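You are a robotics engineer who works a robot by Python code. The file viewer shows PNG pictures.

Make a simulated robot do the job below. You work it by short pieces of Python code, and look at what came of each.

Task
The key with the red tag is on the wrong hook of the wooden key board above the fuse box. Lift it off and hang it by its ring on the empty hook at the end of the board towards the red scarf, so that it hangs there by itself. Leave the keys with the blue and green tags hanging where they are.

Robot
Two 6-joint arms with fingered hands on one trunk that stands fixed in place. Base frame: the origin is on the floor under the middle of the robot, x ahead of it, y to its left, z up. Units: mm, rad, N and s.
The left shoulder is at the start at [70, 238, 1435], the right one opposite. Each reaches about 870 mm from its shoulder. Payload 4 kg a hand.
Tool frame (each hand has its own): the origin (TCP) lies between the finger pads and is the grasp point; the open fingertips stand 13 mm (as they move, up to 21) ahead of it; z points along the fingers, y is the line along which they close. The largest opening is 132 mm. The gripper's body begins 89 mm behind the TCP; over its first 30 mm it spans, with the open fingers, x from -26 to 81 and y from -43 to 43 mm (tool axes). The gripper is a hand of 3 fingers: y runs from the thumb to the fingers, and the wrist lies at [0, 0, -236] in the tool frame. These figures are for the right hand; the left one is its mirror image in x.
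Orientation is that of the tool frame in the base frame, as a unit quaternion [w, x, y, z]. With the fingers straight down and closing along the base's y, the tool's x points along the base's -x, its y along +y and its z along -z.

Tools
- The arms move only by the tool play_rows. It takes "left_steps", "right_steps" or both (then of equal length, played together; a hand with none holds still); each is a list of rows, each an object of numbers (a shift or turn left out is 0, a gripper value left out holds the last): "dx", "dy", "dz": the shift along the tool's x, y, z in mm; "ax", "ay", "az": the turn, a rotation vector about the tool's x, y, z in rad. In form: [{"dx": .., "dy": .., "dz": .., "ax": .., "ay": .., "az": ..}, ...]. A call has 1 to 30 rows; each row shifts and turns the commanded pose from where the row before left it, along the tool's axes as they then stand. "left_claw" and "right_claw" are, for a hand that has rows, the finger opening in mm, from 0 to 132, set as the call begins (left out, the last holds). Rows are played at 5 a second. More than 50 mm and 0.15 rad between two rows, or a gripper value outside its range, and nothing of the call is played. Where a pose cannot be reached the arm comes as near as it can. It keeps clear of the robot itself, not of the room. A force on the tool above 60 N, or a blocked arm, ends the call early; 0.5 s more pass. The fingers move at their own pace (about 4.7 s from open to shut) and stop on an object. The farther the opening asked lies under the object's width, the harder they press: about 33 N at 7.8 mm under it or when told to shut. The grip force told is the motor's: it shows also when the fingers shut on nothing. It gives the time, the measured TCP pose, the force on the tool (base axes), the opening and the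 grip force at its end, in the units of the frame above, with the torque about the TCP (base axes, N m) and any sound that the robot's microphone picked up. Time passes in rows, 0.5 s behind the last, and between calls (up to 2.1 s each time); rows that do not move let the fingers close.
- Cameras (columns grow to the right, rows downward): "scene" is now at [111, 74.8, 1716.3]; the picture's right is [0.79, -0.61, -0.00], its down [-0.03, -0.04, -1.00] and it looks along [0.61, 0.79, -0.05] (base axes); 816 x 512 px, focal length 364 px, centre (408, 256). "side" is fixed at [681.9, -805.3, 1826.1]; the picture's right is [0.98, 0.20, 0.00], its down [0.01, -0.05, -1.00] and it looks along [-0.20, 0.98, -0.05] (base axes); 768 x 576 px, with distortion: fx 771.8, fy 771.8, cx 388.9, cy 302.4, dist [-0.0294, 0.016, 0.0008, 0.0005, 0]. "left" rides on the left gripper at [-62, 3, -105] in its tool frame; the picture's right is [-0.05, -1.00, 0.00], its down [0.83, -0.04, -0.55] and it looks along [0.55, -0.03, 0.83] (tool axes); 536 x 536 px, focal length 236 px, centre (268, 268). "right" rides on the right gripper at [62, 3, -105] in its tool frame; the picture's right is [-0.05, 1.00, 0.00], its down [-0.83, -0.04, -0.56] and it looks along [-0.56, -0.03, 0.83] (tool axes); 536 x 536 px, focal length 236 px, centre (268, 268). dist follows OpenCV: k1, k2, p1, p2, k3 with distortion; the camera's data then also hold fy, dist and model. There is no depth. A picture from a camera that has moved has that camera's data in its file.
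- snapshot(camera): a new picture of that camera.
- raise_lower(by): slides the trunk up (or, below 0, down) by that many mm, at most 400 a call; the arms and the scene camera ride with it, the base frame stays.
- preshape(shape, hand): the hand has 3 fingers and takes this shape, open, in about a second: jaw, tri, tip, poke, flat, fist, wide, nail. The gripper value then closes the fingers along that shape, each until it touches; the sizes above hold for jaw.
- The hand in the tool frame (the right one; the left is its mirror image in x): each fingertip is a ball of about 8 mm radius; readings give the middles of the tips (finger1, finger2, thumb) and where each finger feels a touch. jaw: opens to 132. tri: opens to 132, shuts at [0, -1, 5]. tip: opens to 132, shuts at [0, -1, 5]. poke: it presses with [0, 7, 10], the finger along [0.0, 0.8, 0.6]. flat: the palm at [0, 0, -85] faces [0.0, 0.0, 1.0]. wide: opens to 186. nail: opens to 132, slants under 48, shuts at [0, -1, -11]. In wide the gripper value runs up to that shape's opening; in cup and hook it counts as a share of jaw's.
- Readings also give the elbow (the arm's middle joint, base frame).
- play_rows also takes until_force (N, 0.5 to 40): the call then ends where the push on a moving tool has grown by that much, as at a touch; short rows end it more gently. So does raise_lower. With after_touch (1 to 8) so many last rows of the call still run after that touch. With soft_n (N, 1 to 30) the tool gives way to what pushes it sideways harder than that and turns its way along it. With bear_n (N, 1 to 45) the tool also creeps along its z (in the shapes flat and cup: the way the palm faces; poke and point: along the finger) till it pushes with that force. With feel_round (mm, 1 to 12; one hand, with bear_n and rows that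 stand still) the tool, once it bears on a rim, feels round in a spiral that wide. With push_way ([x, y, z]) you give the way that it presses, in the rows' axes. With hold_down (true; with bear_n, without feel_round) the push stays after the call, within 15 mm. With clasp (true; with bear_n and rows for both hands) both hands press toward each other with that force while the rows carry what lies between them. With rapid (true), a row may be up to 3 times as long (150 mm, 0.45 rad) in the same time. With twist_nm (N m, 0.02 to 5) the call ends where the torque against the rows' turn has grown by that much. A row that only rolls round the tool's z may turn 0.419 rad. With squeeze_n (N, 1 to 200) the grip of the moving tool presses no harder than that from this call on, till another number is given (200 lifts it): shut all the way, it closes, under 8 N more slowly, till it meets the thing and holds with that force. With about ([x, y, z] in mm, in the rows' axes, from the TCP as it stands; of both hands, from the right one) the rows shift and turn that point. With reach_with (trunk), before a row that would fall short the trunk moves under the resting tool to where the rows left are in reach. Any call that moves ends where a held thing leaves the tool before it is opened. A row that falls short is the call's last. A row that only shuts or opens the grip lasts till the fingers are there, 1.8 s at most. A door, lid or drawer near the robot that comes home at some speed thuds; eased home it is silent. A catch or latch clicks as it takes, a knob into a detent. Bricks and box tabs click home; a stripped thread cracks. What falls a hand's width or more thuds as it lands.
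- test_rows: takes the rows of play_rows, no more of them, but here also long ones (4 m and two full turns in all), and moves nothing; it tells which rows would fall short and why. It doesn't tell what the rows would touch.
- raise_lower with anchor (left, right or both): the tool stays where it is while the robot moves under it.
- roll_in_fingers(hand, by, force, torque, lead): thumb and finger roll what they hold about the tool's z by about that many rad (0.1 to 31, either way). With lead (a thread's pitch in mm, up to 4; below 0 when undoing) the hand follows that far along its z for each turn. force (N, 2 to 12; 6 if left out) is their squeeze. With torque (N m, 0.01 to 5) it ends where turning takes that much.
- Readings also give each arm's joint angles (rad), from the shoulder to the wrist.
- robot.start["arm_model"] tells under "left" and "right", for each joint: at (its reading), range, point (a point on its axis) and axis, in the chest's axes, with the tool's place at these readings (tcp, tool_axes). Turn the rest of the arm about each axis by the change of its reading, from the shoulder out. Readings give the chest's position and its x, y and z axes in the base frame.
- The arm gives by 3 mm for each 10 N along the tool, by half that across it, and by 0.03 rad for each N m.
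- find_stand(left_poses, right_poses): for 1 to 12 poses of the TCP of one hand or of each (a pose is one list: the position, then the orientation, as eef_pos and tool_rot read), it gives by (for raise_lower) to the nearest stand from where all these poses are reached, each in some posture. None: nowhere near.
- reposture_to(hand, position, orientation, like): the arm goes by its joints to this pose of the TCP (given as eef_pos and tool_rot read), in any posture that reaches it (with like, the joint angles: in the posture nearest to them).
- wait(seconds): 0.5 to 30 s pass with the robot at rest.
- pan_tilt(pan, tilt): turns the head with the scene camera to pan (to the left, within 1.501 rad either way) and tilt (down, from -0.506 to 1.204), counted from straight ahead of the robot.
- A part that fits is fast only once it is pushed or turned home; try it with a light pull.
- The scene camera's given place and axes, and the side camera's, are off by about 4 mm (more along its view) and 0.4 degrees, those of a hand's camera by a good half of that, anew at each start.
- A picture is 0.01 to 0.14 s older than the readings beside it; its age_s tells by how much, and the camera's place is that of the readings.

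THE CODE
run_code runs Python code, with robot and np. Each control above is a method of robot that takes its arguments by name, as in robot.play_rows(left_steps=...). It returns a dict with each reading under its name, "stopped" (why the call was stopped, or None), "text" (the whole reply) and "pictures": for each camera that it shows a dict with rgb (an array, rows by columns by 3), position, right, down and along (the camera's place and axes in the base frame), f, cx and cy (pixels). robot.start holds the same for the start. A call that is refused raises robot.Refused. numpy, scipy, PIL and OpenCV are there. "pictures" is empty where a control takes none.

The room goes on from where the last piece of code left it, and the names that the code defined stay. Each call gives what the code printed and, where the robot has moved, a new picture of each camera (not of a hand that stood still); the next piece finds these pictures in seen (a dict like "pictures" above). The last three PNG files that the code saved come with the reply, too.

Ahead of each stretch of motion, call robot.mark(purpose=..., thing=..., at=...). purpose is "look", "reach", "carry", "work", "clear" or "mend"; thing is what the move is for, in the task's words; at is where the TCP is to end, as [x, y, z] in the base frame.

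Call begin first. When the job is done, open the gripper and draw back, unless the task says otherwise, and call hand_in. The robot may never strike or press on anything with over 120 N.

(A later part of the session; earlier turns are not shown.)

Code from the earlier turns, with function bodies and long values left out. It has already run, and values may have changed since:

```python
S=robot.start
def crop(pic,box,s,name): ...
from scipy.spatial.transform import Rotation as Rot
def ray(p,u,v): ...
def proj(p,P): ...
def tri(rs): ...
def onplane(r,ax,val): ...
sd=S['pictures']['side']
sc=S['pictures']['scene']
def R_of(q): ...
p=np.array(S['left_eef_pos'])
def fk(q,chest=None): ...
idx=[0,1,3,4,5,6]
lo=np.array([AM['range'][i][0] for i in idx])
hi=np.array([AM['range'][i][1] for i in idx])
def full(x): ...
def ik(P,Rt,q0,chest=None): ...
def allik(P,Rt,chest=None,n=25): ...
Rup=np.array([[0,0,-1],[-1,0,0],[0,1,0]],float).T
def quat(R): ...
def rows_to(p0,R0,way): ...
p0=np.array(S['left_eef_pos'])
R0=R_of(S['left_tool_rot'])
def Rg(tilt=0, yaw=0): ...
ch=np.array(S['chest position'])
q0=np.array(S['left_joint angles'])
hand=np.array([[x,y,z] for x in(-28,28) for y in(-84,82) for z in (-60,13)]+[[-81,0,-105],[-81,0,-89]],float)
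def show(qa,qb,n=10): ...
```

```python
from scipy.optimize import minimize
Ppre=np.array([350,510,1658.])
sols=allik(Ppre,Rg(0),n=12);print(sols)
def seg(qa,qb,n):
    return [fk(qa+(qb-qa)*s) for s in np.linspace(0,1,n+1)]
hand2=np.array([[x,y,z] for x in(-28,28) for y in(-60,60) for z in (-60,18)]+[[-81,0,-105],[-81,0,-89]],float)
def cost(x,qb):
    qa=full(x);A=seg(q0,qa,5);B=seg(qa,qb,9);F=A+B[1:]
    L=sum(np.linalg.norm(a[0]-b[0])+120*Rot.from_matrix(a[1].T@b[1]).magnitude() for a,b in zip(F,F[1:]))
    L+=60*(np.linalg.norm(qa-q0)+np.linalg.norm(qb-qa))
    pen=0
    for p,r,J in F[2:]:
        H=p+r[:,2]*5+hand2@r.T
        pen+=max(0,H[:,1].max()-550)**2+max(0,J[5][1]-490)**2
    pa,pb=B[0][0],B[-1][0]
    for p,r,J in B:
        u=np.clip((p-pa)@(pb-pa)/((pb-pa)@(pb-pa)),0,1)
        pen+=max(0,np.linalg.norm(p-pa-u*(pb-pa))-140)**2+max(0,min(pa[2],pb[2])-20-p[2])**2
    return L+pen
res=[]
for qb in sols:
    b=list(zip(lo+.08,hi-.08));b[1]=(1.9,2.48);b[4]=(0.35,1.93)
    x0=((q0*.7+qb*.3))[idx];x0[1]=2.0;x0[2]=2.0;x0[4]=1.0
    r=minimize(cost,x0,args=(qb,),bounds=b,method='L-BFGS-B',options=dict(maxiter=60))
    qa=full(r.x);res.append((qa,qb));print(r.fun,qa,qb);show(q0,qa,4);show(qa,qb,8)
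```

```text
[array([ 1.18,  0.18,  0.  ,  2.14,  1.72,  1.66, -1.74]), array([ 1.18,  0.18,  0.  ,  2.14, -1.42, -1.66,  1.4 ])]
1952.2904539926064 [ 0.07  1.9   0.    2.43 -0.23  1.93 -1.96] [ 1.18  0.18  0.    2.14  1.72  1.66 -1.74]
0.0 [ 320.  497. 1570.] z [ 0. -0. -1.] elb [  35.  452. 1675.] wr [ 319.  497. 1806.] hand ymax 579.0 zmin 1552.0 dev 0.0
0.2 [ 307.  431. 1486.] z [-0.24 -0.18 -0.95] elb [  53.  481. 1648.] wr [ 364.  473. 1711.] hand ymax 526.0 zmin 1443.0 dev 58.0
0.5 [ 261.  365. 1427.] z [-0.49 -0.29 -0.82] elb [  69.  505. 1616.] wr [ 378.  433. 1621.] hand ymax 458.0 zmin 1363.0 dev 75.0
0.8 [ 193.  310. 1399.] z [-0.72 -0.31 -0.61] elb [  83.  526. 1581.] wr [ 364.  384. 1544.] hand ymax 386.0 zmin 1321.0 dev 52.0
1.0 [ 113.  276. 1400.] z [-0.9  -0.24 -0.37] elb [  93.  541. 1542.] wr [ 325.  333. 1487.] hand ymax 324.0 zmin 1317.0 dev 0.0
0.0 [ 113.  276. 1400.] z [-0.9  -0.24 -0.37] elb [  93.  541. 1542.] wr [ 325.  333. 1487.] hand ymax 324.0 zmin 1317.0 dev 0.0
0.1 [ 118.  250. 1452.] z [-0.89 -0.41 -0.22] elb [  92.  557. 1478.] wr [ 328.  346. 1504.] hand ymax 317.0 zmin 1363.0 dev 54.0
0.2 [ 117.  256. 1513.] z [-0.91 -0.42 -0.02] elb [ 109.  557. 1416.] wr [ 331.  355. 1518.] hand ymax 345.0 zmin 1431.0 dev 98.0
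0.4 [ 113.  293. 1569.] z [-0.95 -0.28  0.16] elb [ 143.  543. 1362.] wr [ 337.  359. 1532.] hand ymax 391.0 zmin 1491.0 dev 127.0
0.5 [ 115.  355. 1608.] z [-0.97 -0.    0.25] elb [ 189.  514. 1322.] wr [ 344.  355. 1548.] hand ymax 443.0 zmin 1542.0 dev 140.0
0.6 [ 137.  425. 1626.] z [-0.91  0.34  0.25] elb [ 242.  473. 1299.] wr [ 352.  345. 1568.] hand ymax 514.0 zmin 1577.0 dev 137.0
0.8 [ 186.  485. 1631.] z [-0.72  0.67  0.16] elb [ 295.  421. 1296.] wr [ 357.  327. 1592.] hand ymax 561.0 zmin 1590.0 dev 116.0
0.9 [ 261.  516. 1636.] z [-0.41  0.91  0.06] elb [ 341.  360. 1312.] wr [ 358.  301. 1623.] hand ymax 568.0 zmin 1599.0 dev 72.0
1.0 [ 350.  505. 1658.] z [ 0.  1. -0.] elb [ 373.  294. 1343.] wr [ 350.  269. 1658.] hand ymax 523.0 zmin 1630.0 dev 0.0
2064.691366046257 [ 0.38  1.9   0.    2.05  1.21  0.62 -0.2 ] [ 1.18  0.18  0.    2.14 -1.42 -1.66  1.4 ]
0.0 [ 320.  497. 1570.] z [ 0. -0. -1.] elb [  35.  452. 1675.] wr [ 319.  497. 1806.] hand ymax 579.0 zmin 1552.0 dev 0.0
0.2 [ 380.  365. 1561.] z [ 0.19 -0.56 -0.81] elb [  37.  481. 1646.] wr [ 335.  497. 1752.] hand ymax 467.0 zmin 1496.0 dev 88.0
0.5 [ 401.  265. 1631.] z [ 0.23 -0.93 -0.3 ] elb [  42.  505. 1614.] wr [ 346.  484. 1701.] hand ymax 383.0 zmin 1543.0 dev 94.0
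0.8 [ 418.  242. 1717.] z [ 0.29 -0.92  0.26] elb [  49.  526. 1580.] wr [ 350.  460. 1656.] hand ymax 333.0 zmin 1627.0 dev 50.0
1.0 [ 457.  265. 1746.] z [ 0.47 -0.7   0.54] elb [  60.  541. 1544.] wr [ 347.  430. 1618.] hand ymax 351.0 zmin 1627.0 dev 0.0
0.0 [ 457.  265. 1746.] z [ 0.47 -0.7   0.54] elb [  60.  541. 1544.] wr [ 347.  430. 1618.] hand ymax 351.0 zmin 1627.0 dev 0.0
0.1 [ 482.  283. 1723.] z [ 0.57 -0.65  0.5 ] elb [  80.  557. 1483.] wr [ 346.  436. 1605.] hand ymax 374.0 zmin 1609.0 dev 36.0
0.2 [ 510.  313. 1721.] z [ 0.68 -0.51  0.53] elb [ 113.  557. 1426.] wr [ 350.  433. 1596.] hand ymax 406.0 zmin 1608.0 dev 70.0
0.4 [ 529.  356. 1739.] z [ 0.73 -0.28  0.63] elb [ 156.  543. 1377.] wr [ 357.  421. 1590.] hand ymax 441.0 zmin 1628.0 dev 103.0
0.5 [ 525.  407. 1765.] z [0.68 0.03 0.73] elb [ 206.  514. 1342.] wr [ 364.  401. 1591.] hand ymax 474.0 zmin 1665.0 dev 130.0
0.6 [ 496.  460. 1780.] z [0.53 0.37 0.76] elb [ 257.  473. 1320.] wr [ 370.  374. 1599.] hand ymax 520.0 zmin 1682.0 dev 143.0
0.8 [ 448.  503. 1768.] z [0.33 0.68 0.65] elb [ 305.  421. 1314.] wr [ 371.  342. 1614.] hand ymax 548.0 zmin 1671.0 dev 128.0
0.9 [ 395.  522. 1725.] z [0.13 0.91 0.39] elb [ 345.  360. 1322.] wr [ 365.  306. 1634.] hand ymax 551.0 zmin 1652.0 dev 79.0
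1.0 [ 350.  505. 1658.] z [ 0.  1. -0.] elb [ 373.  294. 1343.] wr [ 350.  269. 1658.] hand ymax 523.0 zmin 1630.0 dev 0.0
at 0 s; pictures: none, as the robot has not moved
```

```python
def cost2(x,qb,rep):
    qa=full(x);A=seg(q0,qa,8);B=seg(qa,qb,8);F=A+B[1:]
    L=sum(np.linalg.norm(a[0]-b[0])+120*Rot.from_matrix(a[1].T@b[1]).magnitude() for a,b in zip(F,F[1:]))
    L+=40*(np.linalg.norm(qa-q0)+np.linalg.norm(qb-qa))
    pen=0
    for p,r,J in F[2:]:
        H=p+r[:,2]*5+(hand if rep==0 else hand2)@r.T
        pen+=.3*max(0,H[:,1].max()-555)**2+max(0,J[5][1]-497)**2+max(0,180-H[:,0].min())**2
    C=A if rep==0 else B
    pa,pb=C[0][0],C[-1][0]
    for p,r,J in C:
        u=np.clip((p-pa)@(pb-pa)/((pb-pa)@(pb-pa)),0,1)
        pen+=max(0,np.linalg.norm(p-pa-u*(pb-pa))-160)**2+max(0,min(pa[2],pb[2])-35-p[2])**2
    return L+pen
res=[]
qb=sols[1]
for rep,x0 in [(0,[0.2,1.2,2.2,-1.0,-0.4,0.3]),(0,[0.2,1.2,2.2,-0.2,-0.4,0.0]),(1,[0.2,1.95,2.0,-0.8,0.36,-0.8]),(1,[0.0,1.95,2.0,0,0.36,-0.8])]:
    b=list(zip(lo+.08,hi-.08))
    if rep==0: b[1]=(0.2,1.25);b[4]=(-1.9,-0.35)
    else: b[1]=(1.9,2.48);b[4]=(0.35,1.93)
    r=minimize(cost2,x0,args=(qb,rep),bounds=b,method='SLSQP',options=dict(maxiter=60))
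    qa=full(r.x);res.append((qa,qb));print(rep,r.fun,qa,qb);show(q0,qa,6);show(qa,qb,6)
```

```text
0 1790.0020885783401 [ 0.57  1.25  0.    2.43 -0.16 -1.04  0.78] [ 1.18  0.18  0.    2.14 -1.42 -1.66  1.4 ]
0.0 [ 320.  497. 1570.] z [ 0. -0. -1.] elb [  35.  452. 1675.] wr [ 319.  497. 1806.] hand ymax 579.0 zmin 1552.0 dev 0.0
0.2 [ 429.  444. 1531.] z [ 0.4  -0.27 -0.88] elb [  38.  494. 1629.] wr [ 335.  507. 1738.] hand ymax 542.0 zmin 1477.0 dev 95.0
0.3 [ 505.  370. 1554.] z [ 0.67 -0.52 -0.52] elb [  47.  526. 1578.] wr [ 346.  494. 1678.] hand ymax 477.0 zmin 1471.0 dev 125.0
0.5 [ 538.  319. 1618.] z [ 0.79 -0.61 -0.04] elb [  64.  548. 1524.] wr [ 351.  464. 1628.] hand ymax 443.0 zmin 1531.0 dev 105.0
0.7 [ 535.  313. 1682.] z [ 0.79 -0.47  0.39] elb [  87.  558. 1469.] wr [ 347.  423. 1591.] hand ymax 416.0 zmin 1585.0 dev 83.0
0.8 [ 514.  343. 1711.] z [ 0.77 -0.14  0.62] elb [ 116.  556. 1416.] wr [ 332.  377. 1565.] hand ymax 439.0 zmin 1586.0 dev 52.0
1.0 [ 490.  383. 1687.] z [0.78 0.21 0.59] elb [ 150.  542. 1367.] wr [ 305.  333. 1548.] hand ymax 454.0 zmin 1583.0 dev 0.0
0.0 [ 490.  383. 1687.] z [0.78 0.21 0.59] elb [ 150.  542. 1367.] wr [ 305.  333. 1548.] hand ymax 454.0 zmin 1583.0 dev 0.0
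0.2 [ 459.  433. 1721.] z [0.61 0.41 0.68] elb [ 189.  519. 1335.] wr [ 314.  336. 1561.] hand ymax 495.0 zmin 1622.0 dev 46.0
0.3 [ 426.  477. 1733.] z [0.43 0.6  0.67] elb [ 232.  487. 1313.] wr [ 324.  334. 1575.] hand ymax 529.0 zmin 1631.0 dev 69.0
0.5 [ 397.  510. 1727.] z [0.27 0.77 0.58] elb [ 275.  448. 1303.] wr [ 334.  327. 1590.] hand ymax 551.0 zmin 1632.0 dev 72.0
0.7 [ 375.  526. 1708.] z [0.13 0.9  0.42] elb [ 315.  401. 1306.] wr [ 343.  314. 1609.] hand ymax 558.0 zmin 1630.0 dev 58.0
0.8 [ 360.  525. 1683.] z [0.05 0.98 0.21] elb [ 349.  349. 1320.] wr [ 349.  294. 1632.] hand ymax 549.0 zmin 1629.0 dev 33.0
1.0 [ 350.  505. 1658.] z [ 0.  1. -0.] elb [ 373.  294. 1343.] wr [ 350.  269. 1658.] hand ymax 523.0 zmin 1630.0 dev 0.0
0 1843.8921918217916 [ 0.2   1.25  0.    2.43 -0.2  -0.99  0.77] [ 1.18  0.18  0.    2.14 -1.42 -1.66  1.4 ]
0.0 [ 320.  497. 1570.] z [ 0. -0. -1.] elb [  35.  452. 1675.] wr [ 319.  497. 1806.] hand ymax 579.0 zmin 1552.0 dev 0.0
0.2 [ 432.  446. 1508.] z [ 0.34 -0.26 -0.9 ] elb [  49.  494. 1631.] wr [ 353.  507. 1722.] hand ymax 543.0 zmin 1457.0 dev 44.0
0.3 [ 513.  372. 1497.] z [ 0.59 -0.52 -0.62] elb [  64.  526. 1580.] wr [ 373.  494. 1643.] hand ymax 477.0 zmin 1418.0 dev 43.0
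0.5 [ 560.  317. 1524.] z [ 0.75 -0.62 -0.21] elb [  80.  548. 1524.] wr [ 381.  464. 1574.] hand ymax 442.0 zmin 1436.0 dev 55.0
0.7 [ 577.  306. 1559.] z [ 0.85 -0.5   0.17] elb [  94.  558. 1464.] wr [ 376.  423. 1520.] hand ymax 409.0 zmin 1476.0 dev 76.0
0.8 [ 573.  332. 1567.] z [ 0.91 -0.19  0.36] elb [ 108.  556. 1403.] wr [ 358.  377. 1481.] hand ymax 429.0 zmin 1457.0 dev 58.0
1.0 [ 550.  371. 1532.] z [0.94 0.16 0.31] elb [ 120.  542. 1344.] wr [ 329.  333. 1458.] hand ymax 444.0 zmin 1433.0 dev 0.0
0.0 [ 550.  371. 1532.] z [0.94 0.16 0.31] elb [ 120.  542. 1344.] wr [ 329.  333. 1458.] hand ymax 444.0 zmin 1433.0 dev 0.0
0.2 [ 524.  424. 1602.] z [0.78 0.37 0.5 ] elb [ 153.  519. 1304.] wr [ 340.  336. 1483.] hand ymax 489.0 zmin 1498.0 dev 48.0
0.3 [ 484.  471. 1647.] z [0.57 0.58 0.58] elb [ 197.  487. 1278.] wr [ 350.  334. 1510.] hand ymax 526.0 zmin 1544.0 dev 69.0
0.5 [ 441.  506. 1670.] z [0.35 0.76 0.55] elb [ 248.  448. 1269.] wr [ 358.  327. 1540.] hand ymax 550.0 zmin 1569.0 dev 69.0
0.7 [ 403.  525. 1674.] z [0.17 0.89 0.42] elb [ 298.  401. 1277.] wr [ 362.  314. 1575.] hand ymax 558.0 zmin 1589.0 dev 54.0
0.8 [ 373.  524. 1667.] z [0.05 0.97 0.22] elb [ 341.  349. 1303.] wr [ 360.  294. 1615.] hand ymax 549.0 zmin 1608.0 dev 31.0
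1.0 [ 350.  505. 1658.] z [ 0.  1. -0.] elb [ 373.  294. 1343.] wr [ 350.  269. 1658.] hand ymax 523.0 zmin 1630.0 dev 0.0
1 1847.0784008743028 [ 0.45  1.9   0.    2.02  0.68  0.61 -0.13] [ 1.18  0.18  0.    2.14 -1.42 -1.66  1.4 ]
0.0 [ 320.  497. 1570.] z [ 0. -0. -1.] elb [  35.  452. 1675.] wr [ 319.  497. 1806.] hand ymax 579.0 zmin 1552.0 dev 0.0
0.2 [ 367.  430. 1551.] z [ 0.17 -0.29 -0.94] elb [  34.  472. 1655.] wr [ 326.  499. 1773.] hand ymax 527.0 zmin 1505.0 dev 55.0
0.3 [ 397.  357. 1561.] z [ 0.28 -0.58 -0.76] elb [  34.  489. 1635.] wr [ 332.  495. 1742.] hand ymax 460.0 zmin 1493.0 dev 80.0
0.5 [ 414.  296. 1596.] z [ 0.33 -0.8  -0.49] elb [  36.  505. 1613.] wr [ 336.  487. 1712.] hand ymax 413.0 zmin 1513.0 dev 77.0
0.7 [ 423.  257. 1642.] z [ 0.36 -0.92 -0.18] elb [  40.  519. 1590.] wr [ 338.  473. 1685.] hand ymax 381.0 zmin 1555.0 dev 54.0
0.8 [ 431.  240. 1686.] z [ 0.39 -0.91  0.11] elb [  45.  532. 1567.] wr [ 338.  456. 1661.] hand ymax 344.0 zmin 1610.0 dev 25.0
1.0 [ 442.  239. 1714.] z [ 0.45 -0.83  0.32] elb [  52.  541. 1543.] wr [ 336.  436. 1639.] hand ymax 334.0 zmin 1606.0 dev 0.0
0.0 [ 442.  239. 1714.] z [ 0.45 -0.83  0.32] elb [  52.  541. 1543.] wr [ 336.  436. 1639.] hand ymax 334.0 zmin 1606.0 dev 0.0
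0.2 [ 487.  291. 1726.] z [ 0.62 -0.64  0.45] elb [  88.  558. 1464.] wr [ 339.  442. 1619.] hand ymax 394.0 zmin 1608.0 dev 62.0
0.3 [ 508.  354. 1762.] z [ 0.67 -0.32  0.66] elb [ 143.  549. 1396.] wr [ 349.  430. 1605.] hand ymax 452.0 zmin 1638.0 dev 119.0
0.5 [ 493.  424. 1796.] z [0.56 0.08 0.83] elb [ 209.  514. 1346.] wr [ 361.  404. 1601.] hand ymax 502.0 zmin 1688.0 dev 155.0
0.7 [ 446.  488. 1797.] z [0.33 0.52 0.79] elb [ 276.  457. 1321.] wr [ 369.  366. 1610.] hand ymax 552.0 zmin 1700.0 dev 153.0
0.8 [ 390.  523. 1747.] z [0.1  0.86 0.49] elb [ 334.  381. 1321.] wr [ 367.  319. 1630.] hand ymax 562.0 zmin 1665.0 dev 98.0
1.0 [ 350.  505. 1658.] z [ 0.  1. -0.] elb [ 373.  294. 1343.] wr [ 350.  269. 1658.] hand ymax 523.0 zmin 1630.0 dev 0.0
1 1847.0784009999154 [ 0.45  1.9   0.    2.02  0.68  0.61 -0.13] [ 1.18  0.18  0.    2.14 -1.42 -1.66  1.4 ]
0.0 [ 320.  497. 1570.] z [ 0. -0. -1.] elb [  35.  452. 1675.] wr [ 319.  497. 1806.] hand ymax 579.0 zmin 1552.0 dev 0.0
0.2 [ 367.  430. 1551.] z [ 0.17 -0.29 -0.94] elb [  34.  472. 1655.] wr [ 326.  499. 1773.] hand ymax 527.0 zmin 1505.0 dev 55.0
0.3 [ 397.  357. 1561.] z [ 0.28 -0.58 -0.76] elb [  34.  489. 1635.] wr [ 332.  495. 1742.] hand ymax 460.0 zmin 1493.0 dev 80.0
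0.5 [ 414.  296. 1596.] z [ 0.33 -0.8  -0.49] elb [  36.  505. 1613.] wr [ 336.  487. 1712.] hand ymax 413.0 zmin 1513.0 dev 77.0
0.7 [ 423.  257. 1642.] z [ 0.36 -0.92 -0.18] elb [  40.  519. 1590.] wr [ 338.  473. 1685.] hand ymax 381.0 zmin 1555.0 dev 54.0
0.8 [ 431.  240. 1686.] z [ 0.39 -0.91  0.11] elb [  45.  532. 1567.] wr [ 338.  456. 1661.] hand ymax 344.0 zmin 1610.0 dev 25.0
1.0 [ 442.  239. 1714.] z [ 0.45 -0.83  0.32] elb [  52.  541. 1543.] wr [ 336.  436. 1639.] hand ymax 334.0 zmin 1606.0 dev 0.0
0.0 [ 442.  239. 1714.] z [ 0.45 -0.83  0.32] elb [  52.  541. 1543.] wr [ 336.  436. 1639.] hand ymax 334.0 zmin 1606.0 dev 0.0
0.2 [ 487.  291. 1726.] z [ 0.62 -0.64  0.45] elb [  88.  558. 1464.] wr [ 339.  442. 1619.] hand ymax 394.0 zmin 1608.0 dev 62.0
0.3 [ 508.  354. 1762.] z [ 0.67 -0.32  0.66] elb [ 143.  549. 1396.] wr [ 349.  430. 1605.] hand ymax 452.0 zmin 1638.0 dev 119.0
0.5 [ 493.  424. 1796.] z [0.56 0.08 0.83] elb [ 209.  514. 1346.] wr [ 361.  404. 1601.] hand ymax 502.0 zmin 1688.0 dev 155.0
0.7 [ 446.  488. 1797.] z [0.33 0.52 0.79] elb [ 276.  457. 1321.] wr [ 369.  366. 1610.] hand ymax 552.0 zmin 1700.0 dev 153.0
0.8 [ 390.  523. 1747.] z [0.1  0.86 0.49] elb [ 334.  381. 1321.] wr [ 367.  319. 1630.] hand ymax 562.0 zmin 1665.0 dev 98.0
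1.0 [ 350.  505. 1658.] z [ 0.  1. -0.] elb [ 373.  294. 1343.] wr [ 350.  269. 1658.] hand ymax 523.0 zmin 1630.0 dev 0.0
at 0 s; pictures: none, as the robot has not moved
```

```python
qa=np.array([0.45,1.2,0,2.36,-0.3,-1.08,0.8])
show(q0,qa,12)
pa,Ra,_=fk(qa);pa=pa+Ra[:,2]*5
from scipy.spatial.transform import Slerp
def line(pa,Ra,pb,Rb,n,ease=True):
    sl=Slerp([0,1],Rot.from_matrix([Ra,Rb]));out=[]
    for i in range(1,n+1):
        s=i/n
        if ease: s=0.4*s+0.6*(3*s*s-2*s**3)
        s=min(1,s)
        out.append((np.array(pa)+(np.array(pb)-np.array(pa))*s,sl(s).as_matrix()))
    return out
q=qa
for P,Rr in line(pa,Ra,Ppre,Rg(0),16):
    q,e=ik(P,Rr,q);print(P.round(),q,round(e,1),fk(q)[2][3].round())
lc=S['pictures']['left']
for a in [(243,175),(205,275),(165,385)]: print(onplane(ray(lc,*a),2,0),onplane(ray(lc,*a),2,80))
print(tri([ray(lc,68,167),ray(sc,290+145/9+2.2,300+660/9+1.2)]),tri([ray(lc,162,172),ray(sc,290+300/9+2.2,300+780/9+1.2)]))
crop(sd,(100,240,400,480),4,'a.png')
```

```text
0.0 [ 320.  497. 1570.] z [ 0. -0. -1.] elb [  35.  452. 1675.] wr [ 319.  497. 1806.] hand ymax 579.0 zmin 1552.0 dev 0.0
0.1 [ 380.  480. 1540.] z [ 0.21 -0.12 -0.97] elb [  38.  475. 1652.] wr [ 330.  508. 1769.] hand ymax 571.0 zmin 1505.0 dev 49.0
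0.2 [ 434.  453. 1525.] z [ 0.4  -0.25 -0.88] elb [  42.  496. 1628.] wr [ 340.  512. 1733.] hand ymax 550.0 zmin 1471.0 dev 84.0
0.2 [ 481.  420. 1525.] z [ 0.56 -0.38 -0.74] elb [  47.  514. 1602.] wr [ 349.  510. 1699.] hand ymax 518.0 zmin 1454.0 dev 104.0
0.3 [ 518.  387. 1539.] z [ 0.68 -0.49 -0.54] elb [  54.  529. 1574.] wr [ 357.  503. 1666.] hand ymax 492.0 zmin 1456.0 dev 111.0
0.4 [ 544.  360. 1563.] z [ 0.77 -0.56 -0.31] elb [  62.  541. 1546.] wr [ 362.  492. 1636.] hand ymax 481.0 zmin 1479.0 dev 109.0
0.5 [ 560.  342. 1594.] z [ 0.82 -0.57 -0.06] elb [  72.  550. 1517.] wr [ 366.  477. 1609.] hand ymax 464.0 zmin 1507.0 dev 107.0
0.6 [ 566.  336. 1625.] z [ 0.84 -0.52  0.17] elb [  82.  556. 1487.] wr [ 367.  458. 1586.] hand ymax 443.0 zmin 1533.0 dev 105.0
0.7 [ 564.  342. 1652.] z [ 0.84 -0.41  0.37] elb [  94.  558. 1458.] wr [ 366.  438. 1566.] hand ymax 444.0 zmin 1556.0 dev 98.0
0.8 [ 557.  357. 1670.] z [ 0.82 -0.25  0.51] elb [ 106.  558. 1428.] wr [ 362.  415. 1549.] hand ymax 455.0 zmin 1552.0 dev 84.0
0.8 [ 546.  380. 1676.] z [ 0.8  -0.05  0.59] elb [ 119.  554. 1400.] wr [ 356.  393. 1536.] hand ymax 471.0 zmin 1553.0 dev 63.0
0.9 [ 532.  404. 1667.] z [0.79 0.15 0.6 ] elb [ 133.  547. 1372.] wr [ 347.  370. 1525.] hand ymax 491.0 zmin 1558.0 dev 35.0
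1.0 [ 517.  427. 1644.] z [0.77 0.34 0.54] elb [ 148.  537. 1345.] wr [ 335.  348. 1517.] hand ymax 500.0 zmin 1540.0 dev 0.0
[ 516.  431. 1647.] [ 0.46  1.14  0.    2.37 -0.35 -1.1   0.8 ] 0.0 [ 157.  529. 1329.]
[ 508.  435. 1648.] [ 0.47  1.05  0.    2.37 -0.42 -1.12  0.81] 0.0 [ 170.  515. 1307.]
[ 499.  439. 1649.] [ 0.49  0.93  0.    2.38 -0.51 -1.13  0.81] 0.0 [ 187.  496. 1283.]
[ 488.  445. 1649.] [ 0.52  0.81  0.    2.38 -0.62 -1.14  0.82] 0.0 [ 206.  469. 1259.]
[ 476.  450. 1650.] [ 0.55  0.67  0.    2.37 -0.73 -1.15  0.84] 0.0 [ 227.  438. 1239.]
[ 463.  456. 1651.] [ 0.59  0.55  0.    2.36 -0.85 -1.15  0.87] 0.0 [ 248.  404. 1226.]
[ 449.  463. 1652.] [ 0.64  0.43  0.    2.35 -0.97 -1.16  0.93] 0.0 [ 268.  372. 1221.]
[ 436.  469. 1653.] [ 0.7   0.33  0.    2.33 -1.08 -1.18  0.99] 0.0 [ 287.  342. 1223.]
[ 422.  476. 1653.] [ 0.76  0.25  0.    2.3  -1.17 -1.22  1.07] 0.0 [ 305.  319. 1232.]
[ 408.  482. 1654.] [ 0.83  0.2   0.    2.28 -1.25 -1.28  1.14] 0.0 [ 321.  302. 1246.]
[ 395.  489. 1655.] [ 0.9   0.17  0.    2.25 -1.32 -1.34  1.2 ] 0.0 [ 336.  291. 1263.]
[ 383.  494. 1656.] [ 0.97  0.15  0.    2.22 -1.36 -1.42  1.26] 0.0 [ 348.  286. 1281.]
[ 372.  499. 1657.] [ 1.03  0.15  0.    2.2  -1.39 -1.49  1.31] 0.0 [ 358.  286. 1300.]
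[ 363.  504. 1657.] [ 1.09  0.16  0.    2.17 -1.41 -1.56  1.35] 0.0 [ 365.  288. 1317.]
[ 355.  507. 1658.] [ 1.14  0.17  0.    2.15 -1.42 -1.62  1.38] 0.0 [ 370.  291. 1332.]
[ 350.  510. 1658.] [ 1.18  0.18  0.    2.14 -1.42 -1.66  1.4 ] 0.0 [ 373.  294. 1343.]
[ 13.87 651.67   0.  ] [ 31.67 644.54  80.  ]
[-829.03  986.93    0.  ] [-770.85  963.74   80.  ]
[-2576.01  1659.45     0.  ] [-2434.13  1604.04    80.  ]
(array([ 343.51,  645.14, 1488.23]), [0.6, 0.6]) (array([ 343.33,  578.42, 1487.97]), [0.7, 0.7])
at 0 s; pictures: a.png
```

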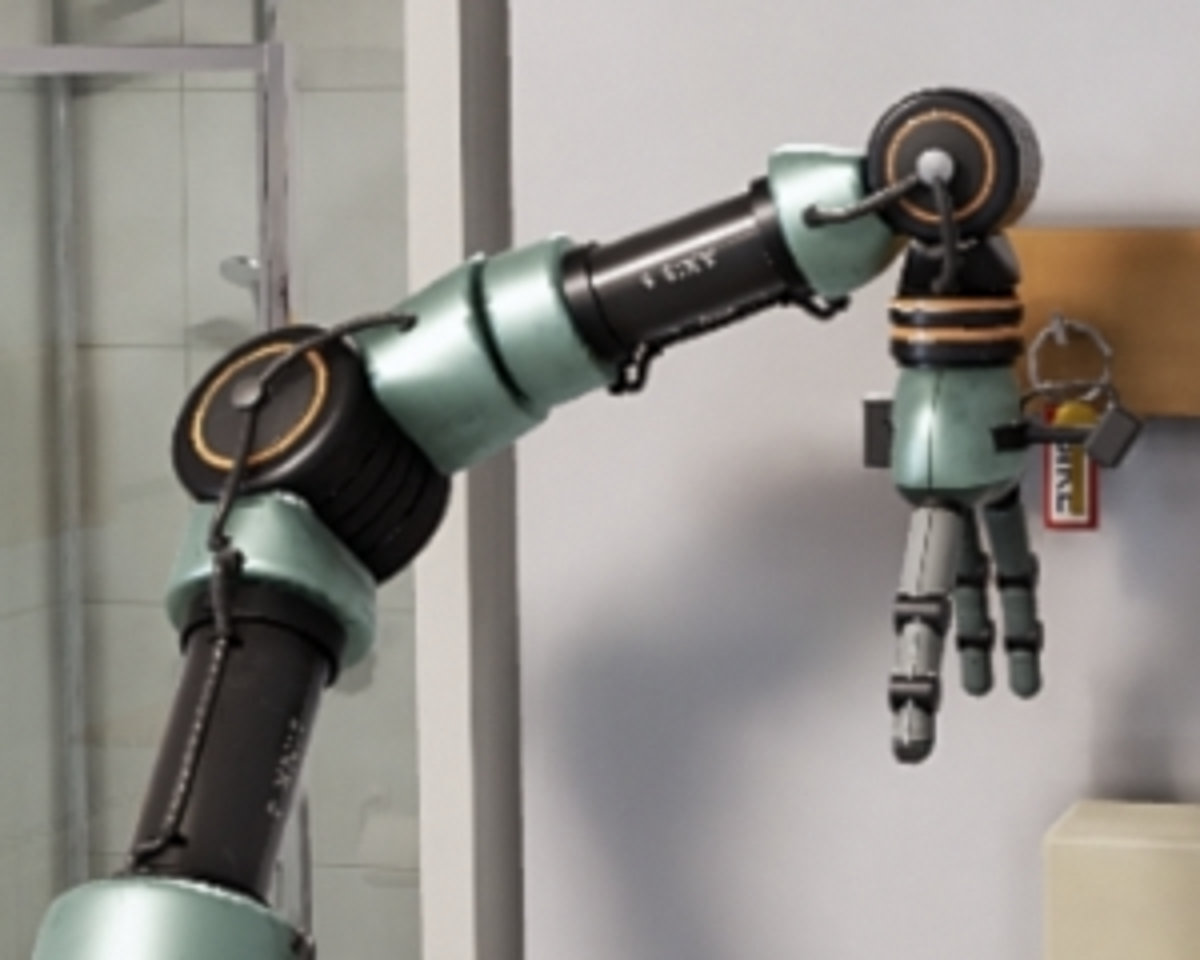

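```python
robot.mark(purpose="reach",thing="key with the red tag",at=[350,600,1658])
r=robot.reposture_to(hand="left",position=[float(x) for x in pa],orientation=quat(Ra),like=[float(x) for x in qa])
print(r['text'])
def pose(r): return np.array(r['left_eef_pos'],float),R_of(r['left_tool_rot'])
p,Rc=pose(r)
Ppre=np.array([350,520,1658.])
rows=rows_to(p,Rc,line(p,Rc,Ppre,Rg(0),16))
print(robot.test_rows(left_steps=rows)['text'])
```

```text
Traceback (most recent call last):
  File "code10", line 3, in <module>
    r=robot.reposture_to(hand="left",position=[float(x) for x in pa],orientation=quat(Ra),like=[float(x) for x in qa])
Refused: it found no way there; nothing moved
at 0 s; pictures: scene, side
```

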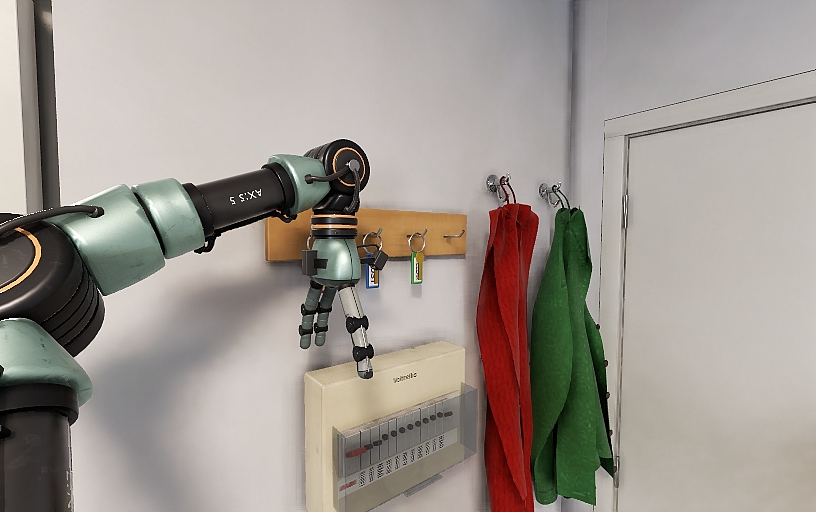

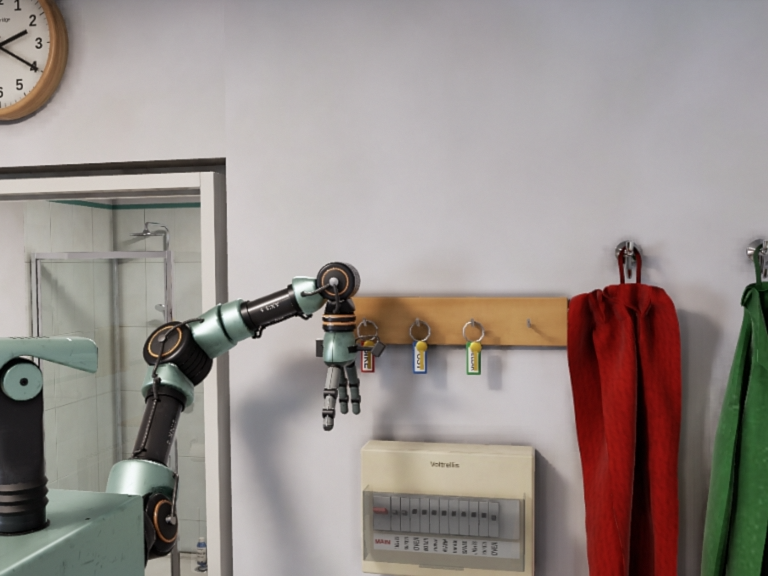

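```python
def tcp(q):
    p,r,_=fk(q);return p+r[:,2]*5,r
print(robot.find_stand(left_poses=[[float(x) for x in pa]+quat(Ra)])['text'])
for qv in ([0.7,1.2,0,2.3,-0.4,-1.1,0.8],[0.75,1.0,0,2.3,-0.5,-1.25,0.9],[0.8,1.2,0,2.2,-0.4,-1.2,0.8]):
    qv=np.array(qv);P,Rr=tcp(qv)
    print(qv,robot.find_stand(left_poses=[[float(x) for x in P]+quat(Rr)])['text']);show(q0,qv,8)
    way=[tcp(q0+(qv-q0)*s) for s in np.linspace(0,1,26)[1:]]
    print(robot.test_rows(left_steps=rows_to(p0,R0,way))['text'])
```

```text
by: 0.0
[ 0.7  1.2  0.   2.3 -0.4 -1.1  0.8] by: 0.0
0.0 [ 320.  497. 1570.] z [ 0. -0. -1.] elb [  35.  452. 1675.] wr [ 319.  497. 1806.] hand ymax 579.0 zmin 1552.0 dev 0.0
0.1 [ 406.  472. 1542.] z [ 0.34 -0.17 -0.92] elb [  33.  486. 1639.] wr [ 325.  512. 1761.] hand ymax 567.0 zmin 1498.0 dev 89.0
0.2 [ 478.  430. 1553.] z [ 0.62 -0.36 -0.7 ] elb [  37.  514. 1600.] wr [ 331.  514. 1718.] hand ymax 527.0 zmin 1481.0 dev 151.0
0.4 [ 526.  387. 1597.] z [ 0.79 -0.5  -0.35] elb [  47.  535. 1559.] wr [ 338.  505. 1680.] hand ymax 500.0 zmin 1510.0 dev 177.0
0.5 [ 543.  361. 1659.] z [ 0.85 -0.53  0.05] elb [  62.  550. 1516.] wr [ 343.  486. 1648.] hand ymax 481.0 zmin 1572.0 dev 169.0
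0.6 [ 535.  359. 1721.] z [ 0.8  -0.42  0.42] elb [  82.  557. 1475.] wr [ 345.  459. 1623.] hand ymax 455.0 zmin 1623.0 dev 138.0
0.8 [ 508.  382. 1765.] z [ 0.7  -0.2   0.68] elb [ 107.  558. 1435.] wr [ 342.  428. 1604.] hand ymax 479.0 zmin 1642.0 dev 99.0
0.9 [ 476.  420. 1778.] z [0.6  0.11 0.79] elb [ 136.  551. 1399.] wr [ 333.  395. 1592.] hand ymax 510.0 zmin 1655.0 dev 54.0
1.0 [ 447.  460. 1756.] z [0.54 0.41 0.73] elb [ 168.  537. 1367.] wr [ 319.  362. 1584.] hand ymax 536.0 zmin 1656.0 dev 0.0
every row is in reach
left fingertips at the last pose, as now bent (base frame): [[425.0, 410.0, 1813.0], [408.0, 427.0, 1817.0], [484.0, 506.0, 1715.0]]
[ 0.75  1.    0.    2.3  -0.5  -1.25  0.9 ] by: 0.0
0.0 [ 320.  497. 1570.] z [ 0. -0. -1.] elb [  35.  452. 1675.] wr [ 319.  497. 1806.] hand ymax 579.0 zmin 1552.0 dev 0.0
0.1 [ 412.  475. 1540.] z [ 0.37 -0.18 -0.91] elb [  34.  491. 1633.] wr [ 325.  518. 1756.] hand ymax 570.0 zmin 1494.0 dev 94.0
0.2 [ 488.  433. 1554.] z [ 0.66 -0.38 -0.65] elb [  41.  521. 1587.] wr [ 333.  522. 1708.] hand ymax 530.0 zmin 1478.0 dev 158.0
0.4 [ 536.  392. 1604.] z [ 0.82 -0.51 -0.27] elb [  54.  543. 1538.] wr [ 342.  512. 1666.] hand ymax 508.0 zmin 1516.0 dev 184.0
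0.5 [ 549.  370. 1672.] z [ 0.84 -0.51  0.17] elb [  75.  556. 1489.] wr [ 350.  490. 1633.] hand ymax 487.0 zmin 1578.0 dev 174.0
0.6 [ 534.  377. 1736.] z [ 0.76 -0.35  0.54] elb [ 103.  558. 1441.] wr [ 354.  460. 1608.] hand ymax 476.0 zmin 1637.0 dev 148.0
0.8 [ 501.  408. 1775.] z [ 0.63 -0.07  0.78] elb [ 135.  551. 1398.] wr [ 352.  424. 1591.] hand ymax 496.0 zmin 1646.0 dev 110.0
0.9 [ 465.  452. 1774.] z [0.51 0.28 0.81] elb [ 172.  534. 1361.] wr [ 344.  386. 1582.] hand ymax 541.0 zmin 1665.0 dev 61.0
1.0 [ 438.  490. 1734.] z [0.47 0.59 0.66] elb [ 210.  508. 1330.] wr [ 328.  350. 1579.] hand ymax 550.0 zmin 1631.0 dev 0.0
left hand would fall short: row 25 (row 25: joint 4 at its end (1 is at the shoulder); short by 17.0 mm and 0.209 rad; another posture of the arm reaches the last pose; with reach_with the robot looks for a place from which the rows are in reach)
left fingertips at the last pose, as now bent (base frame): [[406.0, 459.0, 1798.0], [390.0, 476.0, 1794.0], [484.0, 520.0, 1686.0]]
[ 0.8  1.2  0.   2.2 -0.4 -1.2  0.8] by: 0.0
0.0 [ 320.  497. 1570.] z [ 0. -0. -1.] elb [  35.  452. 1675.] wr [ 319.  497. 1806.] hand ymax 579.0 zmin 1552.0 dev 0.0
0.1 [ 408.  475. 1551.] z [ 0.38 -0.17 -0.91] elb [  31.  486. 1639.] wr [ 319.  515. 1766.] hand ymax 570.0 zmin 1505.0 dev 91.0
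0.2 [ 482.  439. 1574.] z [ 0.67 -0.35 -0.65] elb [  33.  514. 1599.] wr [ 323.  521. 1728.] hand ymax 535.0 zmin 1499.0 dev 157.0
0.4 [ 527.  405. 1630.] z [ 0.84 -0.47 -0.27] elb [  42.  535. 1558.] wr [ 328.  516. 1694.] hand ymax 518.0 zmin 1542.0 dev 190.0
0.5 [ 539.  391. 1702.] z [ 0.87 -0.46  0.16] elb [  58.  550. 1516.] wr [ 333.  501. 1666.] hand ymax 508.0 zmin 1610.0 dev 187.0
0.6 [ 523.  403. 1768.] z [ 0.79 -0.32  0.53] elb [  80.  557. 1475.] wr [ 336.  478. 1644.] hand ymax 497.0 zmin 1669.0 dev 155.0
0.8 [ 490.  438. 1808.] z [ 0.65 -0.05  0.76] elb [ 107.  558. 1438.] wr [ 336.  450. 1628.] hand ymax 528.0 zmin 1681.0 dev 112.0
0.9 [ 454.  483. 1811.] z [0.52 0.27 0.81] elb [ 139.  551. 1405.] wr [ 332.  419. 1619.] hand ymax 573.0 zmin 1694.0 dev 60.0
1.0 [ 426.  523. 1776.] z [0.44 0.58 0.69] elb [ 174.  537. 1377.] wr [ 322.  386. 1614.] hand ymax 596.0 zmin 1677.0 dev 0.0
left hand would fall short: row 25 (row 25: joint 4 at its end (1 is at the shoulder); short by 14.0 mm and 0.157 rad; another posture of the arm reaches the last pose; with reach_with the robot looks for a place from which the rows are in reach)
left fingertips at the last pose, as now bent (base frame): [[406.0, 480.0, 1839.0], [387.0, 494.0, 1838.0], [460.0, 567.0, 1730.0]]
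at 0 s; pictures: scene, side
```

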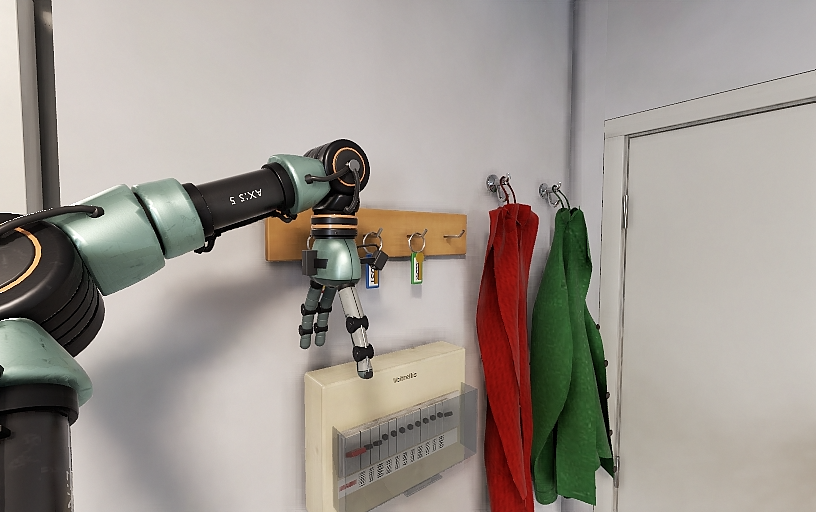

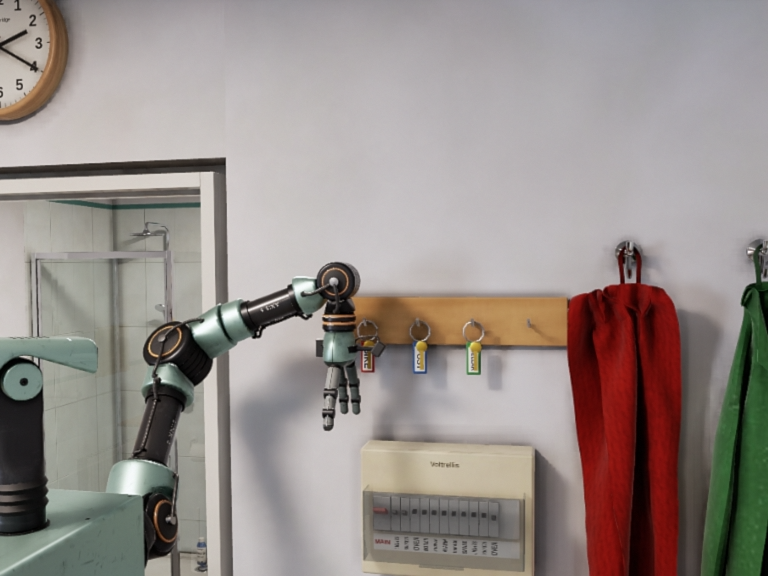

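```python
robot.mark(purpose="reach",thing="key with the red tag",at=[350,600,1658])
done=False
for qv in ([0.6,1.2,0,2.3,-0.45,-1.1,0.8],[0.7,1.25,0,2.25,-0.3,-0.9,0.7]):
    qv=np.array(qv);P,Rr=tcp(qv);show(q0,qv,8)
    try:
        r=robot.reposture_to(hand="left",position=[float(x) for x in P],orientation=quat(Rr),like=[float(x) for x in qv])
        print(r['text']);done=True;break
    except robot.Refused as e: print('refused',e)
def pose(r): return np.array(r['left_eef_pos'],float),R_of(r['left_tool_rot'])
if done:
    p,Rc=pose(r)
    Ppre=np.array([350,520,1658.])
    rows=rows_to(p,Rc,line(p,Rc,Ppre,Rg(0),16))
    print(robot.test_rows(left_steps=rows)['text'])
```

```text
0.0 [ 320.  497. 1570.] z [ 0. -0. -1.] elb [  35.  452. 1675.] wr [ 319.  497. 1806.] hand ymax 579.0 zmin 1552.0 dev 0.0
0.1 [ 407.  474. 1538.] z [ 0.33 -0.16 -0.93] elb [  36.  486. 1640.] wr [ 329.  512. 1757.] hand ymax 568.0 zmin 1494.0 dev 87.0
0.2 [ 482.  432. 1542.] z [ 0.61 -0.35 -0.72] elb [  41.  514. 1601.] wr [ 338.  514. 1711.] hand ymax 530.0 zmin 1471.0 dev 144.0
0.4 [ 532.  390. 1578.] z [ 0.78 -0.49 -0.39] elb [  51.  535. 1559.] wr [ 347.  505. 1669.] hand ymax 501.0 zmin 1492.0 dev 167.0
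0.5 [ 555.  362. 1634.] z [ 0.85 -0.52  0.  ] elb [  66.  550. 1517.] wr [ 353.  486. 1634.] hand ymax 483.0 zmin 1549.0 dev 158.0
0.6 [ 552.  359. 1692.] z [ 0.83 -0.42  0.37] elb [  84.  557. 1474.] wr [ 356.  459. 1605.] hand ymax 454.0 zmin 1594.0 dev 134.0
0.8 [ 530.  381. 1733.] z [ 0.75 -0.2   0.64] elb [ 107.  558. 1432.] wr [ 354.  428. 1583.] hand ymax 478.0 zmin 1612.0 dev 100.0
0.9 [ 499.  419. 1746.] z [0.65 0.1  0.75] elb [ 132.  551. 1393.] wr [ 346.  395. 1568.] hand ymax 509.0 zmin 1622.0 dev 56.0
1.0 [ 469.  460. 1724.] z [0.58 0.42 0.7 ] elb [ 160.  537. 1358.] wr [ 332.  362. 1558.] hand ymax 538.0 zmin 1622.0 dev 0.0
refused it found no way there; nothing moved
0.0 [ 320.  497. 1570.] z [ 0. -0. -1.] elb [  35.  452. 1675.] wr [ 319.  497. 1806.] hand ymax 579.0 zmin 1552.0 dev 0.0
0.1 [ 400.  471. 1544.] z [ 0.32 -0.18 -0.93] elb [  33.  484. 1641.] wr [ 324.  512. 1763.] hand ymax 565.0 zmin 1500.0 dev 82.0
0.2 [ 468.  428. 1553.] z [ 0.59 -0.37 -0.72] elb [  36.  511. 1603.] wr [ 329.  516. 1723.] hand ymax 527.0 zmin 1482.0 dev 136.0
0.4 [ 515.  386. 1592.] z [ 0.76 -0.52 -0.4 ] elb [  44.  533. 1564.] wr [ 335.  508. 1687.] hand ymax 498.0 zmin 1506.0 dev 158.0
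0.5 [ 536.  359. 1650.] z [ 0.83 -0.56 -0.02] elb [  58.  548. 1523.] wr [ 341.  492. 1656.] hand ymax 481.0 zmin 1565.0 dev 149.0
0.6 [ 534.  353. 1710.] z [ 0.81 -0.49  0.33] elb [  77.  557. 1483.] wr [ 343.  468. 1631.] hand ymax 454.0 zmin 1612.0 dev 117.0
0.8 [ 517.  370. 1755.] z [ 0.74 -0.29  0.6 ] elb [ 100.  558. 1445.] wr [ 342.  440. 1612.] hand ymax 471.0 zmin 1637.0 dev 81.0
0.9 [ 494.  402. 1775.] z [ 0.67 -0.03  0.74] elb [ 128.  554. 1410.] wr [ 336.  408. 1599.] hand ymax 492.0 zmin 1648.0 dev 42.0
1.0 [ 473.  437. 1765.] z [0.63 0.26 0.74] elb [ 158.  542. 1379.] wr [ 325.  376. 1591.] hand ymax 518.0 zmin 1665.0 dev 0.0
refused it found no way there; nothing moved
at 0 s; pictures: scene, side
```

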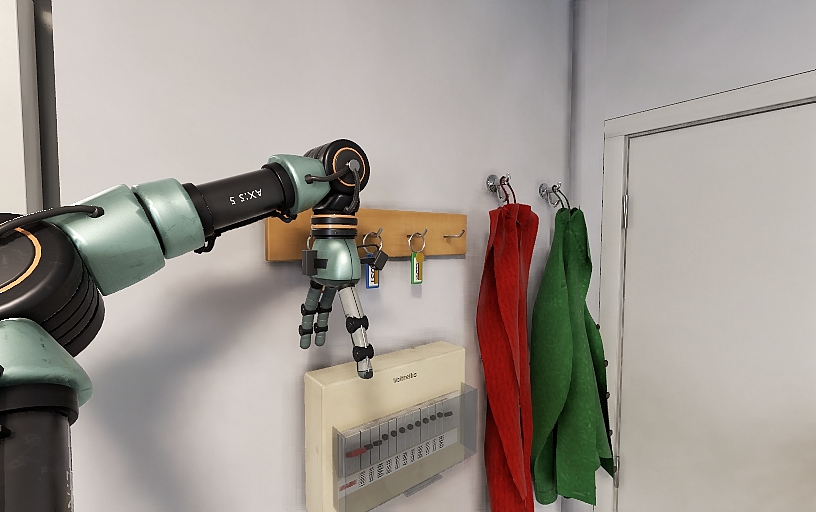

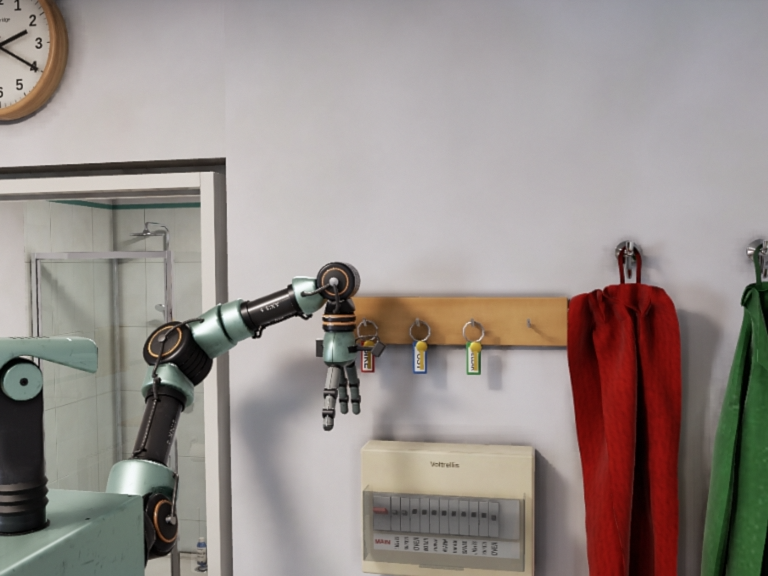

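```python
from scipy.interpolate import PchipInterpolator,CubicSpline
Ppre=np.array([350,520,1658.])
qpre=[q for q in allik(Ppre,Rg(0),n=12) if q[5]>0][0];print(qpre)
def jpath(Q,n,spl=PchipInterpolator):
    Q=np.array(Q);t=np.r_[0,np.cumsum(np.linalg.norm(np.diff(Q,axis=0)*[1,1,0,1,.5,.5,.3],axis=1))]
    f=spl(t,Q);return [f(s) for s in np.linspace(0,t[-1],n+1)]
import time
for d in (-0.2,0,0.2,0.4,0.6,0.9):
  for q4 in (2.0,2.2):
    qA=[0.45+d/2,1.9,0,q4,0.0,0.8,-1.6];qB=[0.45-d/2,1.25,0,q4,0.9,0.6,-1.6]
    J=jpath([q0,qA,qB,qpre],30);way=[tcp(q) for q in J[1:]]
    t=time.time()
    try: tx=robot.test_rows(left_steps=rows_to(p0,R0,way))['text'].split('\n')[0][:170]
    except robot.Refused as e: tx=str(e)
    print(d,q4,round(time.time()-t,1),tx)
```

```text
[ 1.17  0.23  0.    2.14  1.77  1.69 -1.73]
-0.2 2.0 0.4 left hand would fall short: row 22, 23, 24, 25, 26, 27, 28, 29, 30 (row 22: joint 5 at its end (1 is at the shoulder); short by 5.0 mm and 0.052 rad; another posture of t
-0.2 2.2 0.5 left hand would fall short: row 23, 24, 25, 26, 27, 28, 29, 30 (row 23: joint 5 at its end (1 is at the shoulder); short by 32.0 mm and 0.209 rad; another posture of the 
0 2.0 0.5 left hand would fall short: row 22, 23, 24, 25, 26, 27, 28, 29, 30 (row 22: joint 5 at its end (1 is at the shoulder); short by 11.0 mm and 0.087 rad; another posture of 
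0 2.2 0.5 left hand would fall short: row 22, 23, 24, 25, 26, 27, 28, 29, 30 (row 22: joint 5 at its end (1 is at the shoulder); short by 12.0 mm and 0.087 rad; another posture of 
0.2 2.0 0.6 left hand would fall short: row 22, 23, 24, 25, 26, 27, 28, 29, 30 (row 22: joint 5 at its end (1 is at the shoulder); short by 12.0 mm and 0.105 rad; another posture of 
0.2 2.2 0.5 left hand would fall short: row 22, 23, 24, 25, 26, 27, 28, 29, 30 (row 22: joint 5 at its end (1 is at the shoulder); short by 13.0 mm and 0.087 rad; another posture of 
0.4 2.0 0.6 left hand would fall short: row 22, 23, 24, 25, 26, 27, 28, 29, 30 (row 22: joint 5 at its end (1 is at the shoulder); short by 9.0 mm and 0.07 rad; another posture of th
0.4 2.2 0.5 left hand would fall short: row 22, 23, 24, 25, 26, 27, 28, 29, 30 (row 22: joint 5 at its end (1 is at the shoulder); short by 6.0 mm and 0.052 rad; another posture of t
0.6 2.0 0.5 left hand would fall short: row 22, 23, 24, 25, 26, 27, 28, 29, 30 (row 22: joint 5 at its end (1 is at the shoulder); short by 4.0 mm and 0.035 rad; another posture of t
0.6 2.2 0.6 left hand would fall short: row 22, 23, 24, 25, 26, 27, 28, 29, 30 (row 22: joint 5 at its end (1 is at the shoulder); short by 4.0 mm and 0.035 rad; another posture of t
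0.9 2.0 0.6 left hand would fall short: row 23, 24, 25, 26, 27, 28, 29, 30 (row 23: joint 5 at its end (1 is at the shoulder); short by 25.0 mm and 0.157 rad; another posture of the 
0.9 2.2 0.6 left hand would fall short: row 23, 24, 25, 26, 27, 28, 29, 30 (row 23: joint 5 at its end (1 is at the shoulder); short by 28.0 mm and 0.157 rad; another posture of the
at 0 s; pictures: scene, side
```

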